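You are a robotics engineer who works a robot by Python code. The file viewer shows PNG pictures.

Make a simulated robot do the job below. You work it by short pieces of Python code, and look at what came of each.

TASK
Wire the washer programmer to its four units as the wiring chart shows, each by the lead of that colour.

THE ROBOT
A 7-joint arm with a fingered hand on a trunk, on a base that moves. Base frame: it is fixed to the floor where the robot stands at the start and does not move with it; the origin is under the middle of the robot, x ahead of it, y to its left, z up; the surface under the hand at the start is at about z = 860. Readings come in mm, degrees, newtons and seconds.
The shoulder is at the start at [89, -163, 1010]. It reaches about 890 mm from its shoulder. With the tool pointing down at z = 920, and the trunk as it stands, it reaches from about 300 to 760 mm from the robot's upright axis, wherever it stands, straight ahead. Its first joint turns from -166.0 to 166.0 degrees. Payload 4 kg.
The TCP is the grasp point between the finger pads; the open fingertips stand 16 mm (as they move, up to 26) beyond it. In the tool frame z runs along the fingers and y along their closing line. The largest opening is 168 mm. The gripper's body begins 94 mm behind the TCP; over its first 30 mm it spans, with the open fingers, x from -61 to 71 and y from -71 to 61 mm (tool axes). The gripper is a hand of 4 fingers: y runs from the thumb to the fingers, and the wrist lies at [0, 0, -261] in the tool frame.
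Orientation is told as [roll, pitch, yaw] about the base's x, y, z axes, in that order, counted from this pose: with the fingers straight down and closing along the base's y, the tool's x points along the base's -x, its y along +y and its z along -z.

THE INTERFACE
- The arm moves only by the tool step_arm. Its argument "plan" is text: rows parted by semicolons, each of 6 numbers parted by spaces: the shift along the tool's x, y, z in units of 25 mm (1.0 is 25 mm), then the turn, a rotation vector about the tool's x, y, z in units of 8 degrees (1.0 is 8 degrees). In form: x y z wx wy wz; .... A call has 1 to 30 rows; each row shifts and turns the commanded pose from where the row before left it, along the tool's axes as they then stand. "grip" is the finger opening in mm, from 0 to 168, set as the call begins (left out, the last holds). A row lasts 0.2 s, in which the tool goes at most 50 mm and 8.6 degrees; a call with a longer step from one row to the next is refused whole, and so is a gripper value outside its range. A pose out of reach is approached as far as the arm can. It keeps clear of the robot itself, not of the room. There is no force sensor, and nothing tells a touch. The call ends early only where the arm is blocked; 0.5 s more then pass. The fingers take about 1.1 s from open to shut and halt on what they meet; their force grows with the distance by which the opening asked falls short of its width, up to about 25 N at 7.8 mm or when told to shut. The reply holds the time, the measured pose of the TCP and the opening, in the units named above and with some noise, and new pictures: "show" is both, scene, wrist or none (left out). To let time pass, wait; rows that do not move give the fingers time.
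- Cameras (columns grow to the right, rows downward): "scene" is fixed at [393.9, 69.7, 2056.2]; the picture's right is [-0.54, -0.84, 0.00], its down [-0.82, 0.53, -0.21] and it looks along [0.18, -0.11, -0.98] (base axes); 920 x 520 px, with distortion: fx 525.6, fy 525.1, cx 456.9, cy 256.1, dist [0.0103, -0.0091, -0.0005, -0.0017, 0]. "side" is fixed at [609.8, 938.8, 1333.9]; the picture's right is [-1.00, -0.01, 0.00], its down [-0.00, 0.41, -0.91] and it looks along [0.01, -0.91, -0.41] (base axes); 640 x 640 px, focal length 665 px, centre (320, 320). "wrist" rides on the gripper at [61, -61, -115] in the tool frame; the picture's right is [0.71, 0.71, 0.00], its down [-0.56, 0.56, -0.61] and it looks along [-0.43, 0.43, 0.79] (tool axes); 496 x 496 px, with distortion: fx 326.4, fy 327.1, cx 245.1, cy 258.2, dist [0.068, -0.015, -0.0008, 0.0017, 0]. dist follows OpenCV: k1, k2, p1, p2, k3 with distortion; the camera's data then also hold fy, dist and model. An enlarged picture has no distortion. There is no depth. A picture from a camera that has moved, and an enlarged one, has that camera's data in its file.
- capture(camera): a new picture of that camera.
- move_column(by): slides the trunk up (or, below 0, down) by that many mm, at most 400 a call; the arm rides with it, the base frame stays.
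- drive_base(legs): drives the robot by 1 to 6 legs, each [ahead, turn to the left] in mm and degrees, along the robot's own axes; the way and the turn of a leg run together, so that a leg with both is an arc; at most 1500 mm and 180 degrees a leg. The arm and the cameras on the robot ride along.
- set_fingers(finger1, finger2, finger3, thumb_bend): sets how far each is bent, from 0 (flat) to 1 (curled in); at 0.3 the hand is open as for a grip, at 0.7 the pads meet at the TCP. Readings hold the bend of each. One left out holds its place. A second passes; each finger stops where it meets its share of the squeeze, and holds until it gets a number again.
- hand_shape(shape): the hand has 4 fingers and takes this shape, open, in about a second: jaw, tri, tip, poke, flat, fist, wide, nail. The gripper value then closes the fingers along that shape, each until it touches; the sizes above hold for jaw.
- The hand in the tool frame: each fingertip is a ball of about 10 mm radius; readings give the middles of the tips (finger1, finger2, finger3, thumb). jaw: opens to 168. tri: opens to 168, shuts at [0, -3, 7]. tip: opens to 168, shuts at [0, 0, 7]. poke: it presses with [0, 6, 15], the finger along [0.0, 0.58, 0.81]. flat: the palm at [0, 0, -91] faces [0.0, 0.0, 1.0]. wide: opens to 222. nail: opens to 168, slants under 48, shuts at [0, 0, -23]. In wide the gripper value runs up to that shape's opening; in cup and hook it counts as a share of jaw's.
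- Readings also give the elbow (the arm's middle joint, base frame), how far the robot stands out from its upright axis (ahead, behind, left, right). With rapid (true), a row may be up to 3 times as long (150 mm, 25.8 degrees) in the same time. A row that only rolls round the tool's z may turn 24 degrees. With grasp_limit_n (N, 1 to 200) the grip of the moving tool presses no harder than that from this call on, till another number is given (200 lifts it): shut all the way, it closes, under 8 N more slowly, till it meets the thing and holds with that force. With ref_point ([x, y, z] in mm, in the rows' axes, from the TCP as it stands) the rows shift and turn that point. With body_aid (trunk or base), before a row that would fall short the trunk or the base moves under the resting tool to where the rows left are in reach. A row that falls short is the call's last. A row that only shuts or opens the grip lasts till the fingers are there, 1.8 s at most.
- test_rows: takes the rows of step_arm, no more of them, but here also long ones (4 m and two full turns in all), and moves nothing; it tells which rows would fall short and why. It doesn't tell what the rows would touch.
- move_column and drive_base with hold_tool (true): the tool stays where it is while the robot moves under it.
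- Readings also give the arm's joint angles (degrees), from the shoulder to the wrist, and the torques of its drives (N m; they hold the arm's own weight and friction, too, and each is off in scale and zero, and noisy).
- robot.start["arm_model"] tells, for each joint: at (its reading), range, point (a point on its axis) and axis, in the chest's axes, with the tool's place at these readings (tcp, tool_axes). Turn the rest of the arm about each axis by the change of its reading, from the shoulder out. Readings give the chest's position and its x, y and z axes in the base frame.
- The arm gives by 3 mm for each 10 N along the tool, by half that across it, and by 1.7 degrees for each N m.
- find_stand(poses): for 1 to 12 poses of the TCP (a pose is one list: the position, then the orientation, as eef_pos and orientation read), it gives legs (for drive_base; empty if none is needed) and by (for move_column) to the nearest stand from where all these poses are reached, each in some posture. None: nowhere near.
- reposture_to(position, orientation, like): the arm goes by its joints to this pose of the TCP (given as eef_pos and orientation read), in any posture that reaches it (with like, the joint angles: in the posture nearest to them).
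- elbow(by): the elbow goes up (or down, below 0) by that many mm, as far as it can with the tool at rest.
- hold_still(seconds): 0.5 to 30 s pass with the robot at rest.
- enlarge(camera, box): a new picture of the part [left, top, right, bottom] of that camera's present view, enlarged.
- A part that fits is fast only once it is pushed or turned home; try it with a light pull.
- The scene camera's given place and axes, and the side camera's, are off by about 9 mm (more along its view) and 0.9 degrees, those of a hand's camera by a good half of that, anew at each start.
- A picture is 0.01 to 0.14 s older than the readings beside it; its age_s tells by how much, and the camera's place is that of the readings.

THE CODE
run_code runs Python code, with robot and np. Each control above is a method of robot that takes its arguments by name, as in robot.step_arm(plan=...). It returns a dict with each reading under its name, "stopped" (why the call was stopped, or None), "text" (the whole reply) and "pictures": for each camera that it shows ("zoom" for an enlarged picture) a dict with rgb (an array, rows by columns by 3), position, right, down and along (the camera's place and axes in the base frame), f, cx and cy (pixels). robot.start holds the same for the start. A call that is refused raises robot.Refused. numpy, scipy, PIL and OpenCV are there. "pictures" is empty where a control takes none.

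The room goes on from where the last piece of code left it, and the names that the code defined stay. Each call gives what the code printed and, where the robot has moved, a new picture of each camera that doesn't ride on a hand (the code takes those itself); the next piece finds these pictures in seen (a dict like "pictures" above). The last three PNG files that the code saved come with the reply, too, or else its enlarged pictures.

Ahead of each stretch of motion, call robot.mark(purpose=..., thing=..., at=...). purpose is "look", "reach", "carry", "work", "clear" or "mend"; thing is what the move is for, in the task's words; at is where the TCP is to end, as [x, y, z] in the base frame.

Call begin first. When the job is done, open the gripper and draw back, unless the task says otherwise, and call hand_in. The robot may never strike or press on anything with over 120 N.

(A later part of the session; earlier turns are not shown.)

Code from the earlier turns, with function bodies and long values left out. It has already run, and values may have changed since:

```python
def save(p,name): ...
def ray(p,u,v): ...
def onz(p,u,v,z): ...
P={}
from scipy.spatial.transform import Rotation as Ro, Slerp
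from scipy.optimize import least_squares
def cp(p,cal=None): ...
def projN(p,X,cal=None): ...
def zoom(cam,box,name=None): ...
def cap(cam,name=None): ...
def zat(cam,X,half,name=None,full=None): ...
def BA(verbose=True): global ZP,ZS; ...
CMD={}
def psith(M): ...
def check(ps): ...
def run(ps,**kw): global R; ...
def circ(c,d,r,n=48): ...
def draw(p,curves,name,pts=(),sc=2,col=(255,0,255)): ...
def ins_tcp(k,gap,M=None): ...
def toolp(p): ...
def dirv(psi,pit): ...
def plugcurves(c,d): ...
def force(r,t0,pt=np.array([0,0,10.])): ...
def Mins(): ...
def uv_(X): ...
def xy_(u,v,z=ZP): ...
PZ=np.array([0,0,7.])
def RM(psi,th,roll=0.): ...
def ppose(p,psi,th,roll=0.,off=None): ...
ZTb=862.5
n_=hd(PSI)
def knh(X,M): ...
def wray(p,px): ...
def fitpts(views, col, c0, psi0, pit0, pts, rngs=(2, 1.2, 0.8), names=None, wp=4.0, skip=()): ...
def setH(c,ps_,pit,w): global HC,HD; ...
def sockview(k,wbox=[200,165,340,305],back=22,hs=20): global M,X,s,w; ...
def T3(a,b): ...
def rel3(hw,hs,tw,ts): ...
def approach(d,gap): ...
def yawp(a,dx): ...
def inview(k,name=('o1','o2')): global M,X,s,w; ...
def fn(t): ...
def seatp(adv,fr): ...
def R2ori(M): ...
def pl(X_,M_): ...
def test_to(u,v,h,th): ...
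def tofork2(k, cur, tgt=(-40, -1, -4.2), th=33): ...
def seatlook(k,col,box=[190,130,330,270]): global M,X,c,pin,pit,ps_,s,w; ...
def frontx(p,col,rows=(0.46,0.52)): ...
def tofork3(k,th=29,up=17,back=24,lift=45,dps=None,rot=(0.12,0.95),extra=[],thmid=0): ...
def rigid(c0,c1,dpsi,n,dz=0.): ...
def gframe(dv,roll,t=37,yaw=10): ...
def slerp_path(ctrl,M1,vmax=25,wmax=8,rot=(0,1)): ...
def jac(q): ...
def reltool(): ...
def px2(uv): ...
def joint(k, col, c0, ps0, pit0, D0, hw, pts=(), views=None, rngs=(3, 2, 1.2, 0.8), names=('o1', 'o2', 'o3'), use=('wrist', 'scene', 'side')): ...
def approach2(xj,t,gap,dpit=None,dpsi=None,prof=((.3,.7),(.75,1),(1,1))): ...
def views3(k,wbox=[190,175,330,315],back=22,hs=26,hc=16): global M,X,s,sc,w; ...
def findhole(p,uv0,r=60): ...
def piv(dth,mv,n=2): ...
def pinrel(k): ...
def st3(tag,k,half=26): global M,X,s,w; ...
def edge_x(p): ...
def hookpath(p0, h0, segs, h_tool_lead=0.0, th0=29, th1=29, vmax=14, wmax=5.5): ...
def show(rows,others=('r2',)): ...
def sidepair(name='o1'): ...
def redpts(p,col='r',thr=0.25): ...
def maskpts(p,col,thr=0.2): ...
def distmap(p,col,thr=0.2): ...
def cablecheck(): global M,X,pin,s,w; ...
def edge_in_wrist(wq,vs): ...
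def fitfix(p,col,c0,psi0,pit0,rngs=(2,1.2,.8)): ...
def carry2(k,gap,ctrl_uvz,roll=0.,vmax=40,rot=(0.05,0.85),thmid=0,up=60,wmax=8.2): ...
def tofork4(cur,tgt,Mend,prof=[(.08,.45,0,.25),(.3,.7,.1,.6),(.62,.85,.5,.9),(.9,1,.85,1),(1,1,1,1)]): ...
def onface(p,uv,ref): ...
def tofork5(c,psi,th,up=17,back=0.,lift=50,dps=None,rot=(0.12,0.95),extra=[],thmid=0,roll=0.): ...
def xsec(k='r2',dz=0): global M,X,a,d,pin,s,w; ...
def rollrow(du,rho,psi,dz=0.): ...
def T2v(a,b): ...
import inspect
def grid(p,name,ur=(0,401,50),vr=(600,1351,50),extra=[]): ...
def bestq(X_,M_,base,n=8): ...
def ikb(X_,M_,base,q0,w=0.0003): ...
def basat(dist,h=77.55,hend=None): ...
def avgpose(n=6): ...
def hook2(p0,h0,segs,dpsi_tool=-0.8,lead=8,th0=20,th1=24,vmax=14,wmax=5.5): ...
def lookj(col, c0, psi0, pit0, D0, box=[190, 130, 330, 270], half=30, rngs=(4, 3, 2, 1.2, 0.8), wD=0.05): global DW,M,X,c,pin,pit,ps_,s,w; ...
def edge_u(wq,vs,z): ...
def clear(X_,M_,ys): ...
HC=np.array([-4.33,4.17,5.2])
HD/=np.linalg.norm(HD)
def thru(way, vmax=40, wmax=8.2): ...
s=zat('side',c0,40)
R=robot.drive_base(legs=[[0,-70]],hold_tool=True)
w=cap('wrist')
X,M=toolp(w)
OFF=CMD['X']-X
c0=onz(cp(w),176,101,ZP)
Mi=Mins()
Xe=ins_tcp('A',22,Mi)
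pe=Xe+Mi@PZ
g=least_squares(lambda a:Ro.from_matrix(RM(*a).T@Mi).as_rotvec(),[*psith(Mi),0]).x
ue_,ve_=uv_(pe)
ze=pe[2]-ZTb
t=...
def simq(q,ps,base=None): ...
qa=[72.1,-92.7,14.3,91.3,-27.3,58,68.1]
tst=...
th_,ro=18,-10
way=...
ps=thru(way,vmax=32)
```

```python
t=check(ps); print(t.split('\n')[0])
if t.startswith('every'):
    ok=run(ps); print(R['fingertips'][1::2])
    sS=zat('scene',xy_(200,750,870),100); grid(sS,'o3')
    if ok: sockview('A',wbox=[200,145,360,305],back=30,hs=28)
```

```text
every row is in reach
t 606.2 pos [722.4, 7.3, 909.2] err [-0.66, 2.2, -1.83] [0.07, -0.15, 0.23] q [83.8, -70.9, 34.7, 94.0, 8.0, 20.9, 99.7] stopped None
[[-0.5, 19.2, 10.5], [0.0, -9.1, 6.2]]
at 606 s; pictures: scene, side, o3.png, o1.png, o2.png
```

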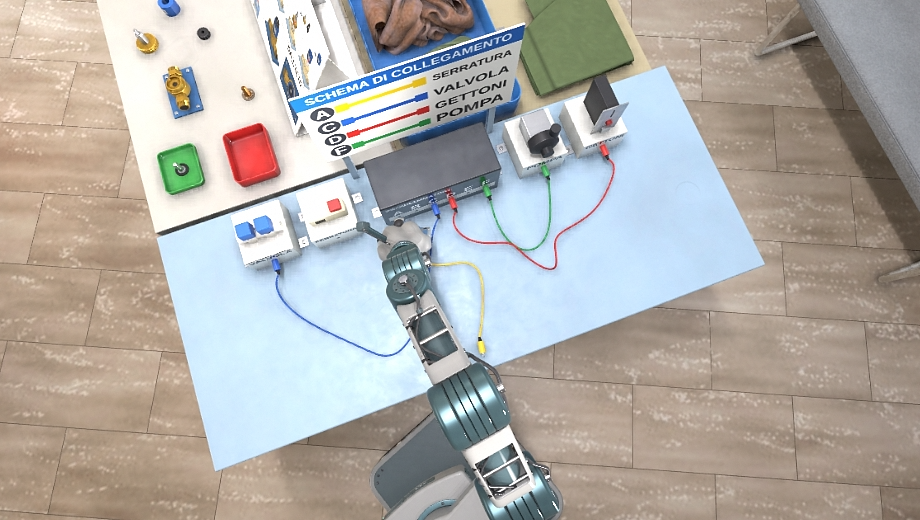

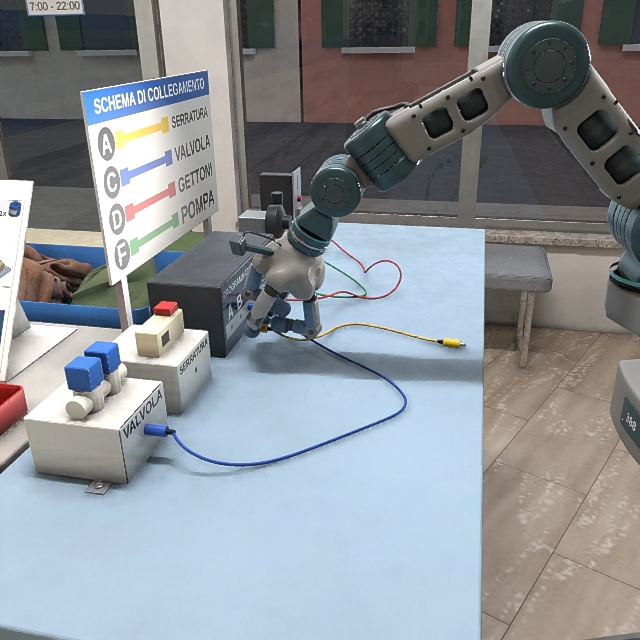

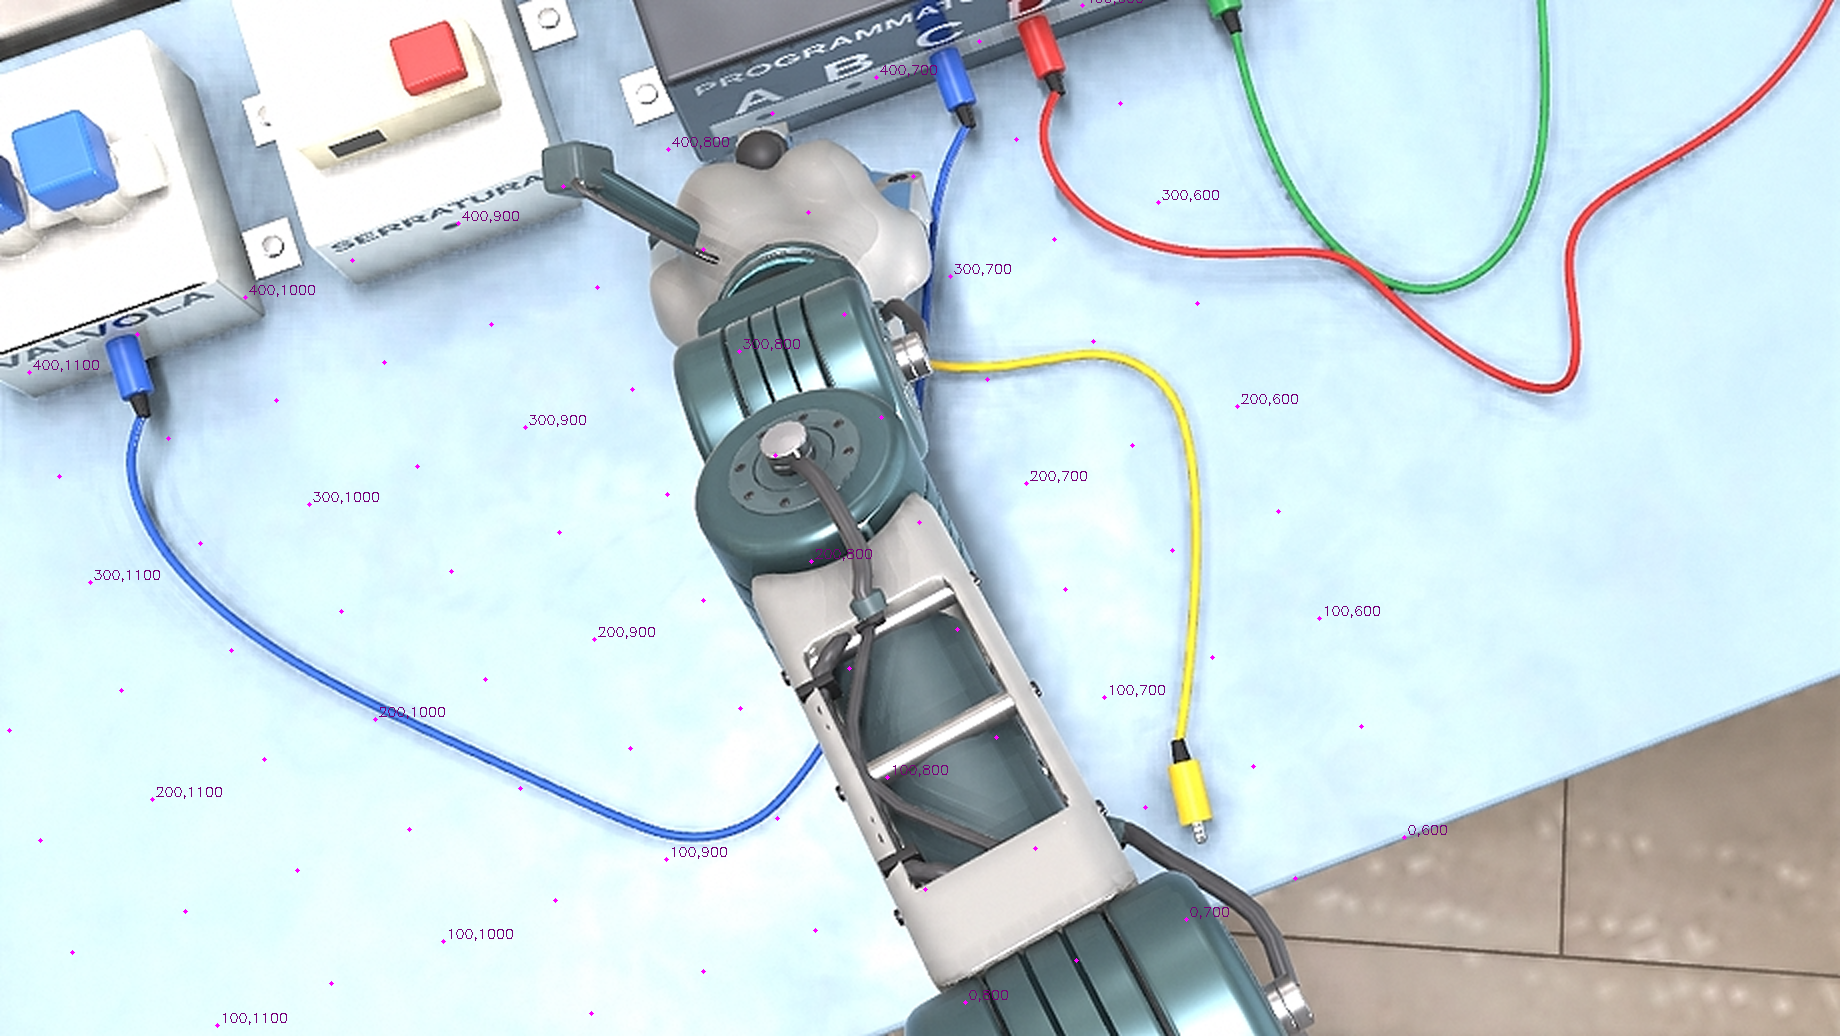

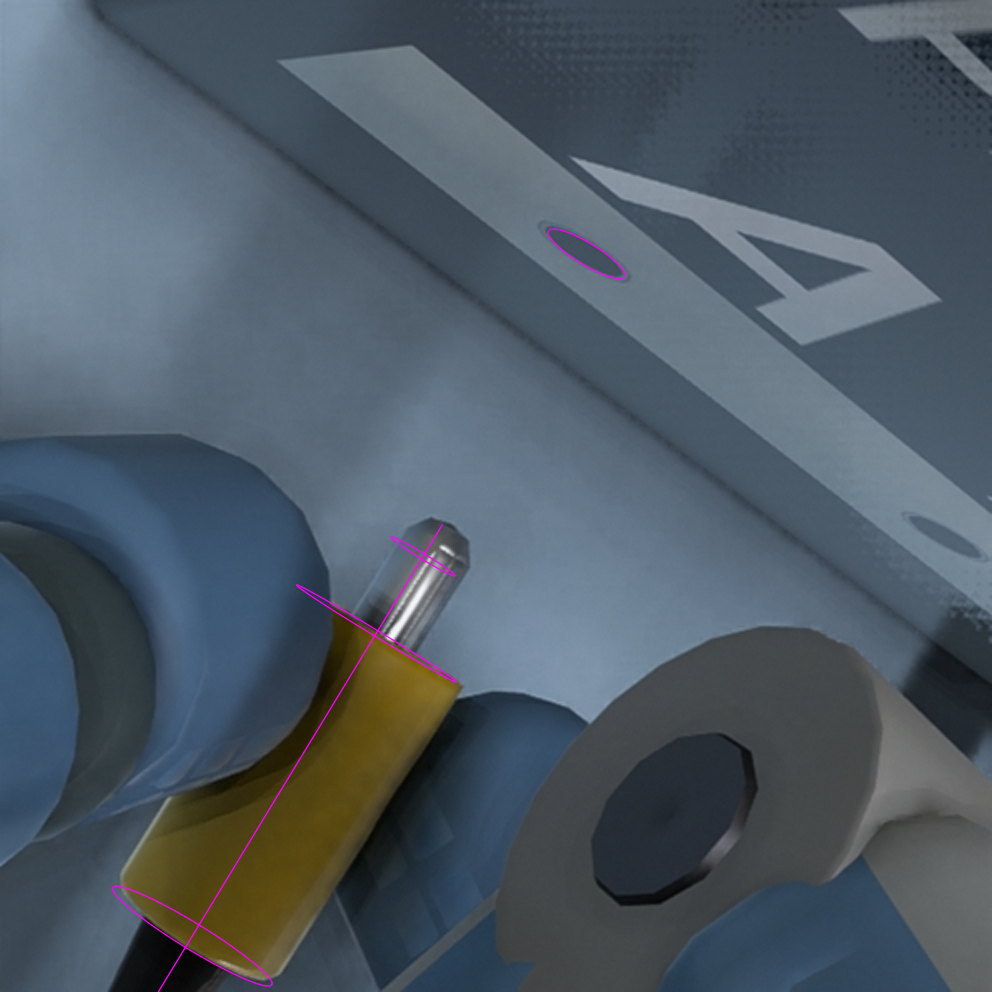

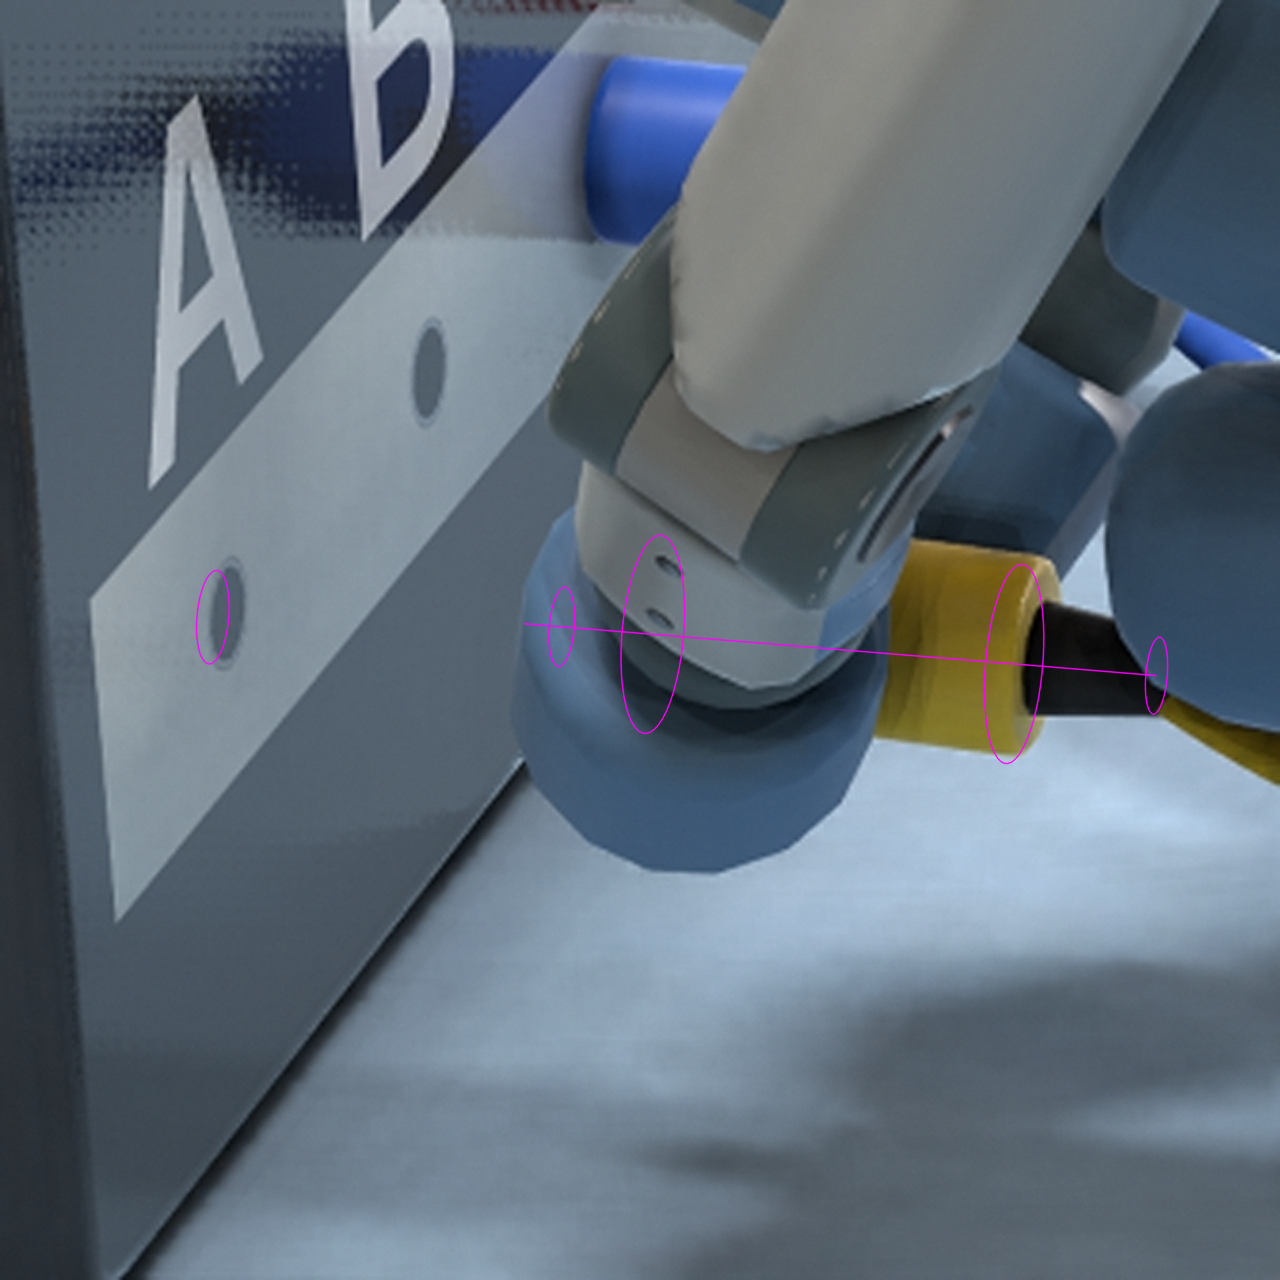

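```python
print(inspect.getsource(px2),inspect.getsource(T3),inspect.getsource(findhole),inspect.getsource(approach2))
def onray(p,uv,Q):
    o,d=ray(cp(p),*px2(uv)); return o+d*((Q-o)@d)
PA0=P['A'].copy()
sc=zat('scene',P['A'],12); save(sc,'o3.png')
H,e=T3((585,253),(227,613)); print('wrist+side hole',H,e,H-PA0)
P['A']=onray(s,(227,613),H); print(P['A']-PA0)
d=M@HD; xj,t=joint('A','y',X+M@HC+(P['A']-PA0),np.degrees(np.arctan2(d[1],d[0])),np.degrees(np.arcsin(d[2])),PA0-P['A'],(585,253),pts=[('wrist',22,(443,520)),('side',-12.8,(1031,658))],use=('wrist','side'),names=('o1','o2'))
```

```text
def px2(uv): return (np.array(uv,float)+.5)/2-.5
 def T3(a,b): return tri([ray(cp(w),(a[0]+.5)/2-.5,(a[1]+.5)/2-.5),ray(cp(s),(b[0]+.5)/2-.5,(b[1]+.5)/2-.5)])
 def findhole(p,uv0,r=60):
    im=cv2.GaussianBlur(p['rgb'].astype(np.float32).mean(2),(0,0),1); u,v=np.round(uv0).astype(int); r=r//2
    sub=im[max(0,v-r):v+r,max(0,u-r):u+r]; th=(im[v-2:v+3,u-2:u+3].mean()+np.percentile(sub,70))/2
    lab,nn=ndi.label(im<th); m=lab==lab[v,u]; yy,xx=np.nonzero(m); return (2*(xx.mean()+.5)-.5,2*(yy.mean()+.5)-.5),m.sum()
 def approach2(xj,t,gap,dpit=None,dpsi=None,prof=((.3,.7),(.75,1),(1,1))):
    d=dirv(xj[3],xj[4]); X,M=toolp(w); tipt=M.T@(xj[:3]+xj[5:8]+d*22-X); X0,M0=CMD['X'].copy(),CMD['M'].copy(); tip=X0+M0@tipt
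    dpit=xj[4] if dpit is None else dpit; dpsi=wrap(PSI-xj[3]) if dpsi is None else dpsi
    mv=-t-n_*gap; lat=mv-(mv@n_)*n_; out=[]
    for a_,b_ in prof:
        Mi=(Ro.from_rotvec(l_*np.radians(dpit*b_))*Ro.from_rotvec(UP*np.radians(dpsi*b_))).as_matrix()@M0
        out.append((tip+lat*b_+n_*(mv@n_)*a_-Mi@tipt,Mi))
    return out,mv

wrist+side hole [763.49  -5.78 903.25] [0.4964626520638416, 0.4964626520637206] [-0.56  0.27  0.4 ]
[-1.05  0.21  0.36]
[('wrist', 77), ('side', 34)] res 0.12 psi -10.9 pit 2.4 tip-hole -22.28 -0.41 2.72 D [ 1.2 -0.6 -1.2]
at 606 s; pictures: o3.png, o1.png, o2.png
```

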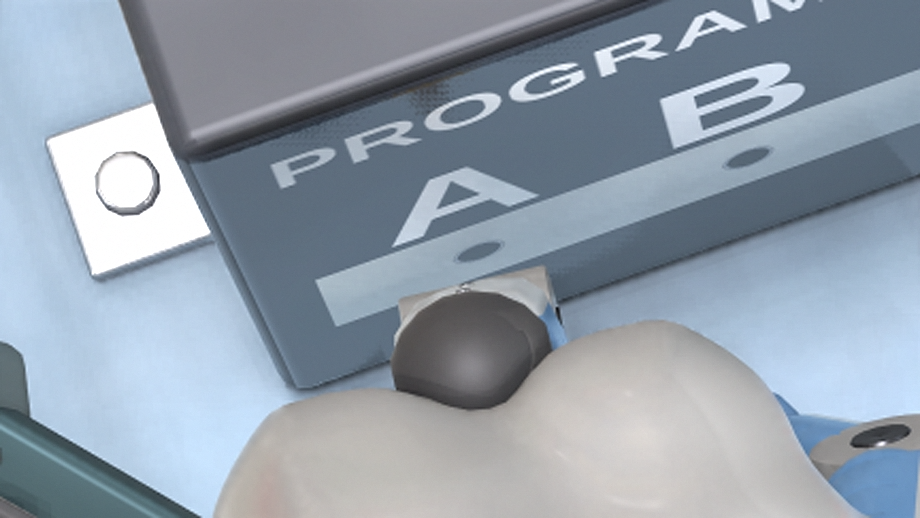

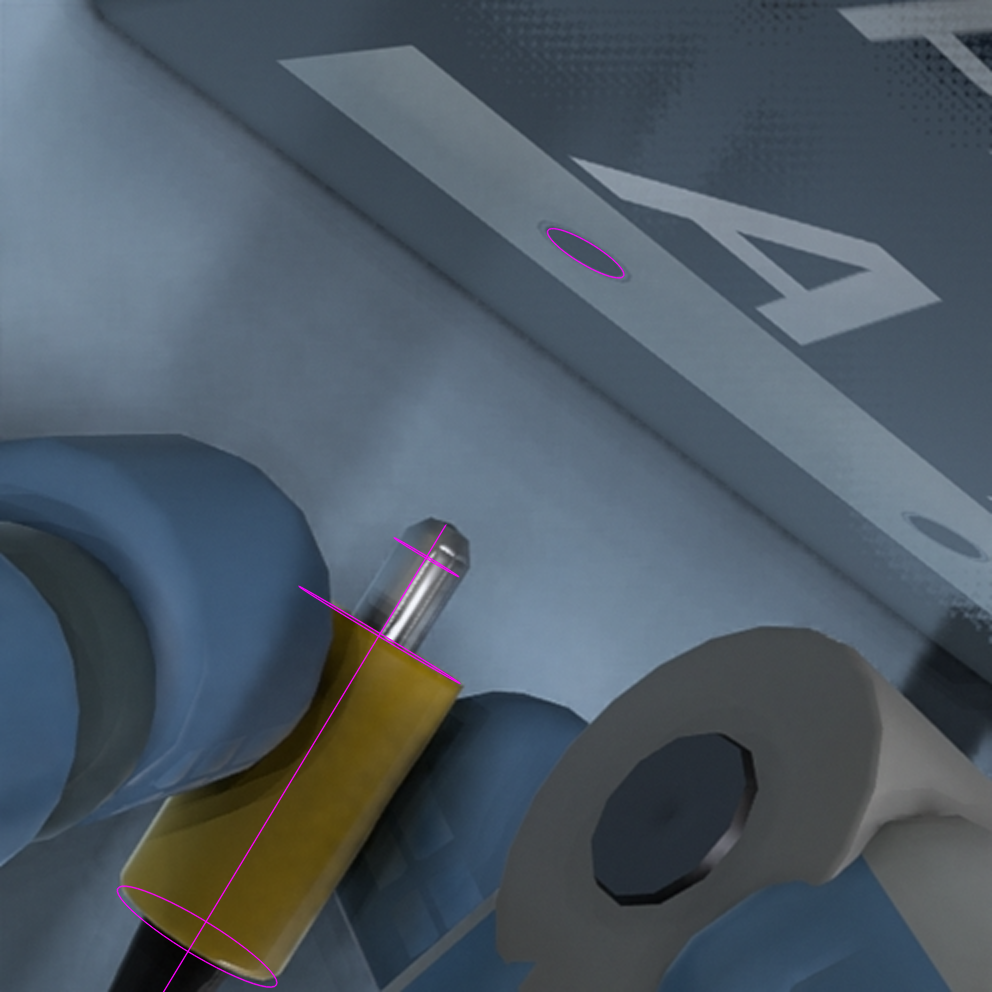

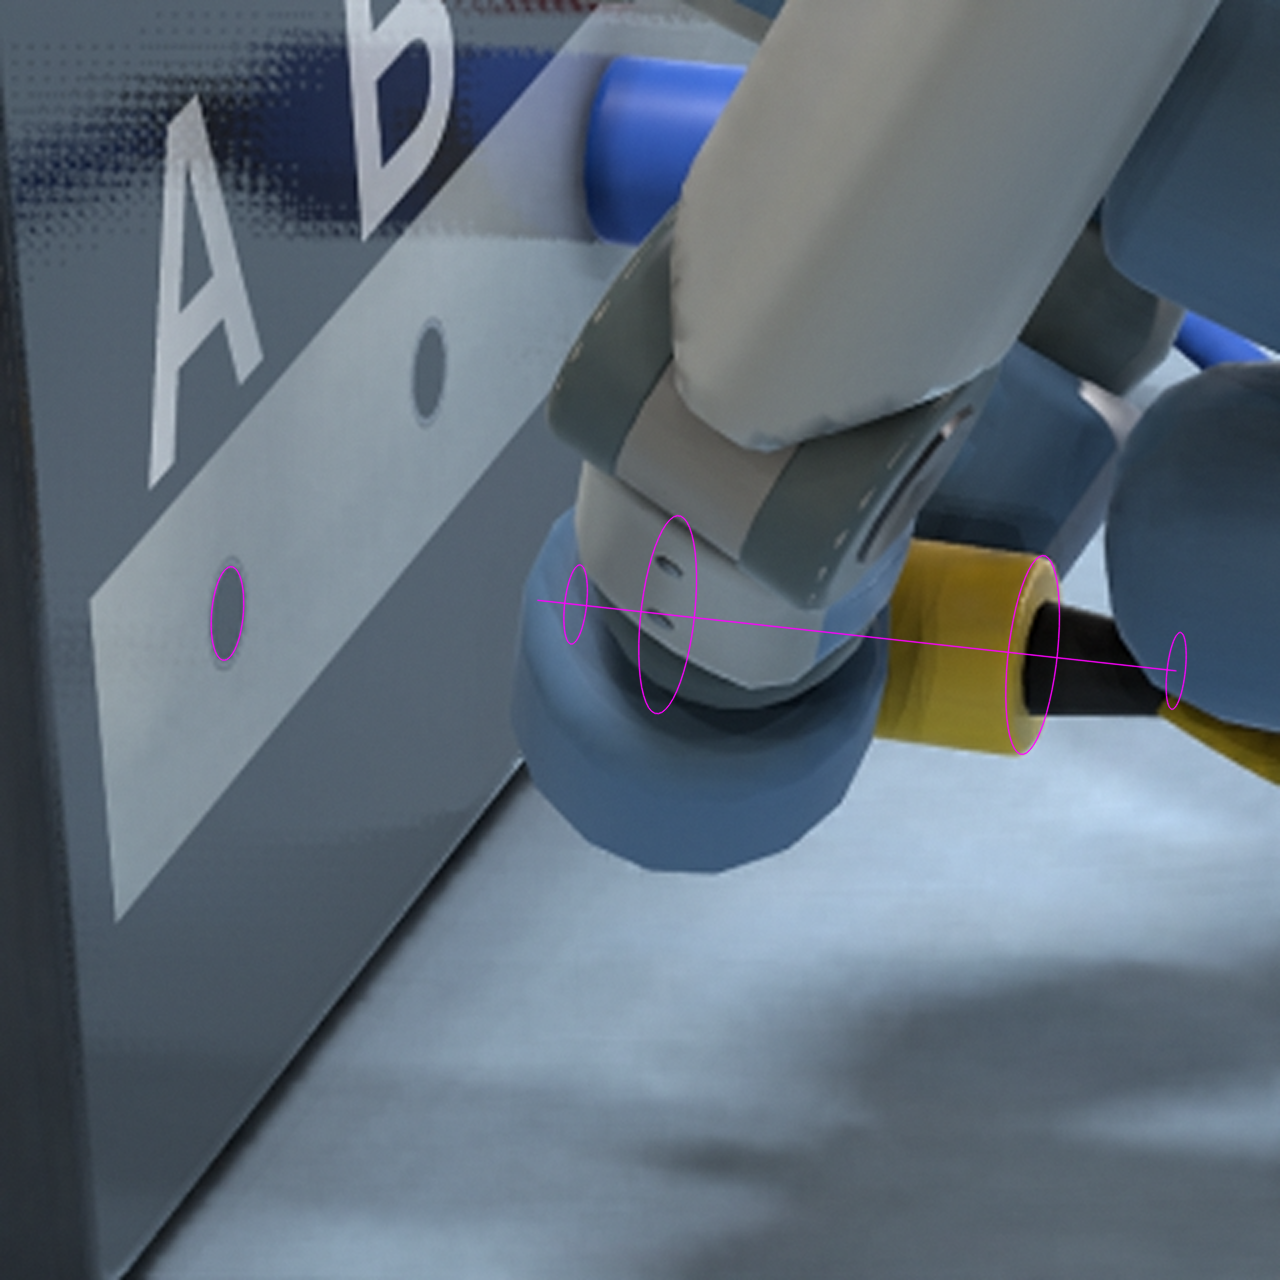

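```python
setH(xj[:3]+xj[5:8],xj[3],xj[4],w)
rows,mv=approach2(xj,t,3.0,dpit=1.6,dpsi=2.4,prof=((.2,.5),(.55,.9),(.87,1),(1,1))); print(mv,check(rows).split('\n')[0])
robot.mark(purpose='work',thing='plug the yellow lead into socket A',at=(rows[-1][0]-OFF+n_*7).round().tolist())
run(rows); TQb=np.array(R['joint torques'])
w=zoom('wrist',[200,190,310,300]); X,M=toolp(w); s=zat('side',P['A']-n_*18,20)
hw,ar=findhole(w,projN(w,P['A']+xj[5:8])[0]); print(hw,ar)
d=M@HD; x0=xj.copy(); xj,t=joint('A','y',X+M@HC-xj[5:8],np.degrees(np.arctan2(d[1],d[0])),np.degrees(np.arcsin(d[2])),xj[5:8],hw,use=('wrist','side'),names=('o1','o2'))
```

```text
HC [-4.27  4.49  5.26] HD [ 0.87 -0.14  0.47] yaw rel 8.0 tilt rel 28.5
[18.91 -3.74 -2.72] every row is in reach
t 607.4 pos [739.7, 2.4, 906.5] err [-2.12, 1.89, -2.39] [0.11, -0.16, -0.22] q [81.0, -66.2, 37.7, 88.6, 5.8, 24.7, 96.7] stopped None
(np.float64(490.26741786362885), np.float64(497.4773320125475)) 242280
[('wrist', 69), ('side', 35)] res 0.10 psi -10.4 pit 1.5 tip-hole 2.10 -12.37 -5.54 D [-2.8 12.2  4.2]
at 607 s; pictures: scene, side, o1.png, o2.png
```

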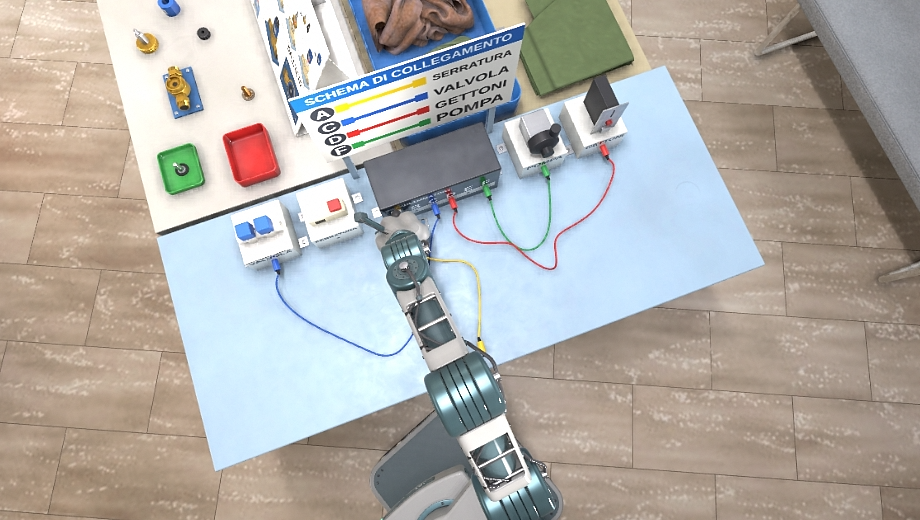

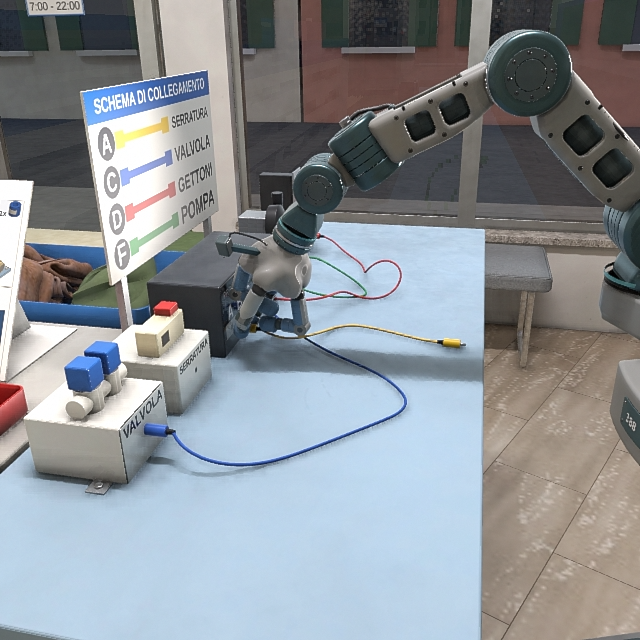

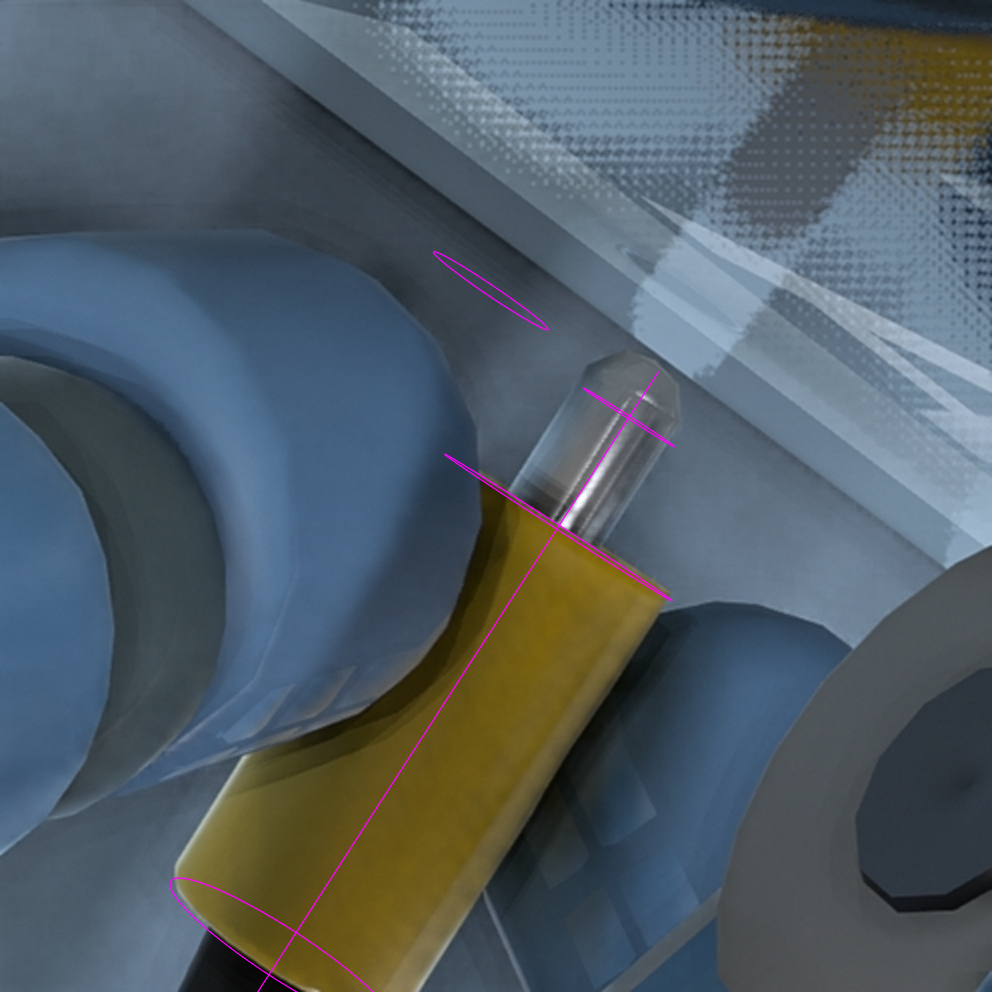

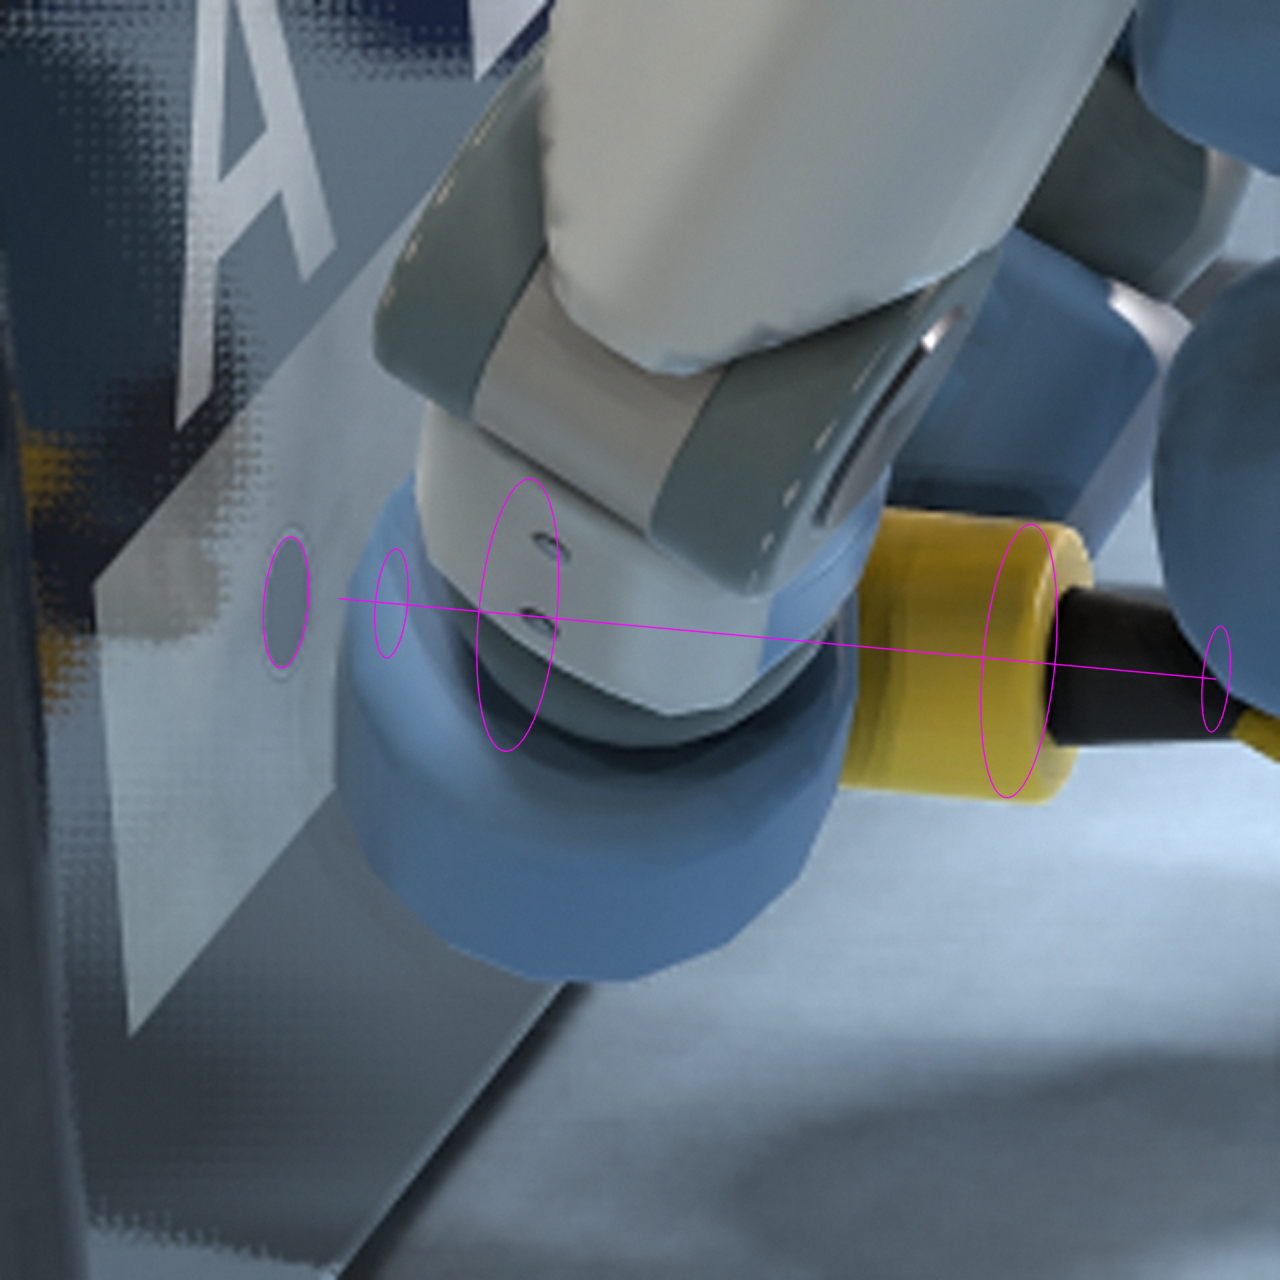

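```python
w2=zoom('wrist',[255,200,305,250]); im=w2['rgb'].astype(float); g_=im.mean(2); 
e_=np.clip((im-im.mean())*2.2+128,0,255).astype('uint8'); q=dict(w2); q['rgb']=e_
draw(q,[circ(P['A']+x0[5:8],n_,3.2)[:2]],'o1',pts=[P['A']+x0[5:8]])
print(projN(w,P['A']+x0[5:8])[0]*2+.5, projN(w2,P['A']+x0[5:8])[0]*2+.5)
```

```text
[700.47 288.68] [448.36 436.24]
at 607 s; pictures: o1.png
```

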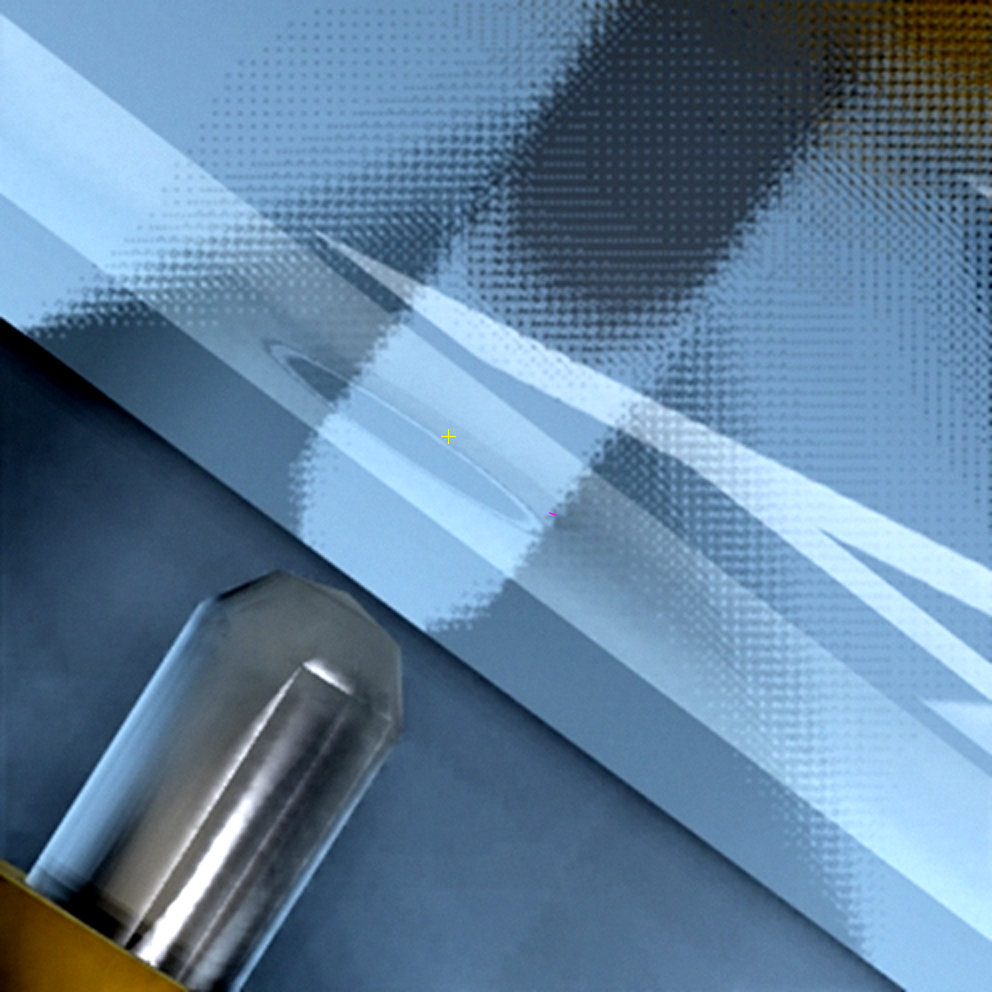

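```python
d=M@HD; xj,t=joint('A','y',X+M@HC-x0[5:8],np.degrees(np.arctan2(d[1],d[0])),np.degrees(np.arcsin(d[2])),x0[5:8],(679,287),pts=[('wrist',22.4,(653,363)),('side',-12.8,(1057,665))],use=('wrist','side'),names=('o1','o2'))
print(M.T@(xj[:3]+xj[5:8]-X),M.T@dirv(xj[3],xj[4]),HC,HD)
```

```text
[('wrist', 69), ('side', 31)] res 0.07 psi -10.3 pit 0.9 tip-hole -3.75 -1.76 -0.81 D [ 0.8  1.  -0.4]
[-4.31  4.7   5.33] [ 0.87 -0.12  0.47] [-4.27  4.49  5.26] [ 0.87 -0.14  0.47]
at 607 s; pictures: o1.png, o2.png
```

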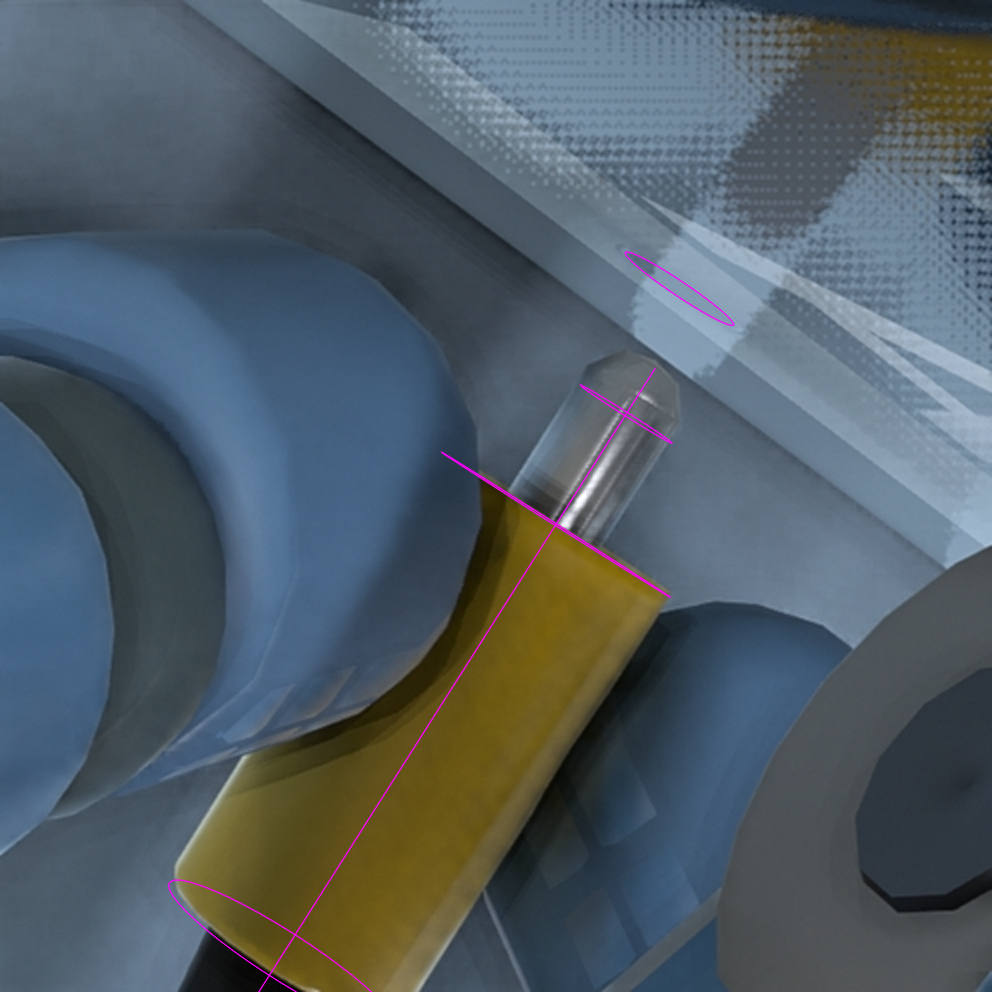

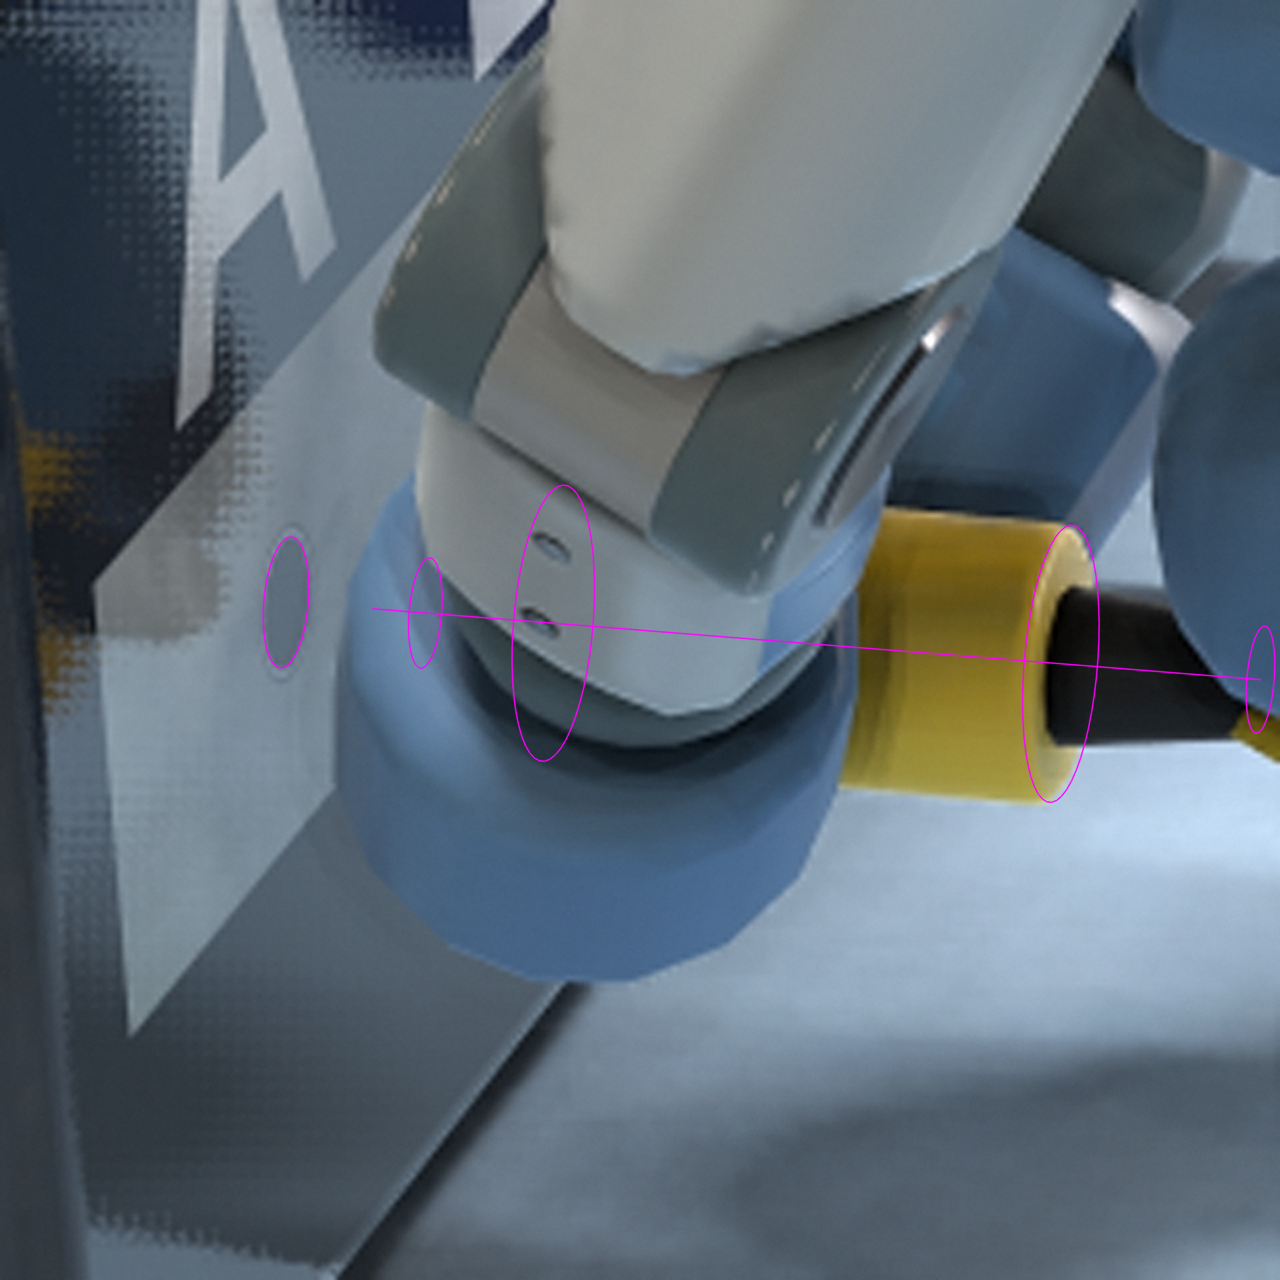

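```python
x0=xj.copy(); setH(xj[:3]+xj[5:8],xj[3],xj[4],w)
rows,mv=approach2(xj,t,1.8,dpit=0.3,dpsi=1.3,prof=((.4,.7),(1,1))); print(mv)
run(rows); print(force(R,TQb))
w=zoom('wrist',[200,190,310,300]); X,M=toolp(w); s=zat('side',P['A']-n_*18,20)
w2=zoom('wrist',[255,200,305,250]); im=w2['rgb'].astype(float); q=dict(w2); q['rgb']=np.clip((im-im.mean())*2.2+128,0,255).astype('uint8')
draw(q,plugcurves(X+M@HC,M@HD),'o1',pts=[P['A']+x0[5:8]]); draw(s,plugcurves(X+M@HC-x0[5:8],M@HD)+[circ(P['A'],n_,3.2)],'o2')
```

```text
HC [-4.31  4.7   5.33] HD [ 0.87 -0.12  0.47] yaw rel 6.6 tilt rel 28.4
[2.28 1.3  0.81]
t 608.1 pos [742.5, 3.5, 906.9] err [-1.45, 2.14, -2.9] [0.26, 0.01, 0.13] q [80.7, -65.2, 37.9, 87.6, 4.4, 25.7, 95.3] stopped None
[ 0.4 -0.3 -0.3]
at 608 s; pictures: scene, side, o1.png, o2.png
```

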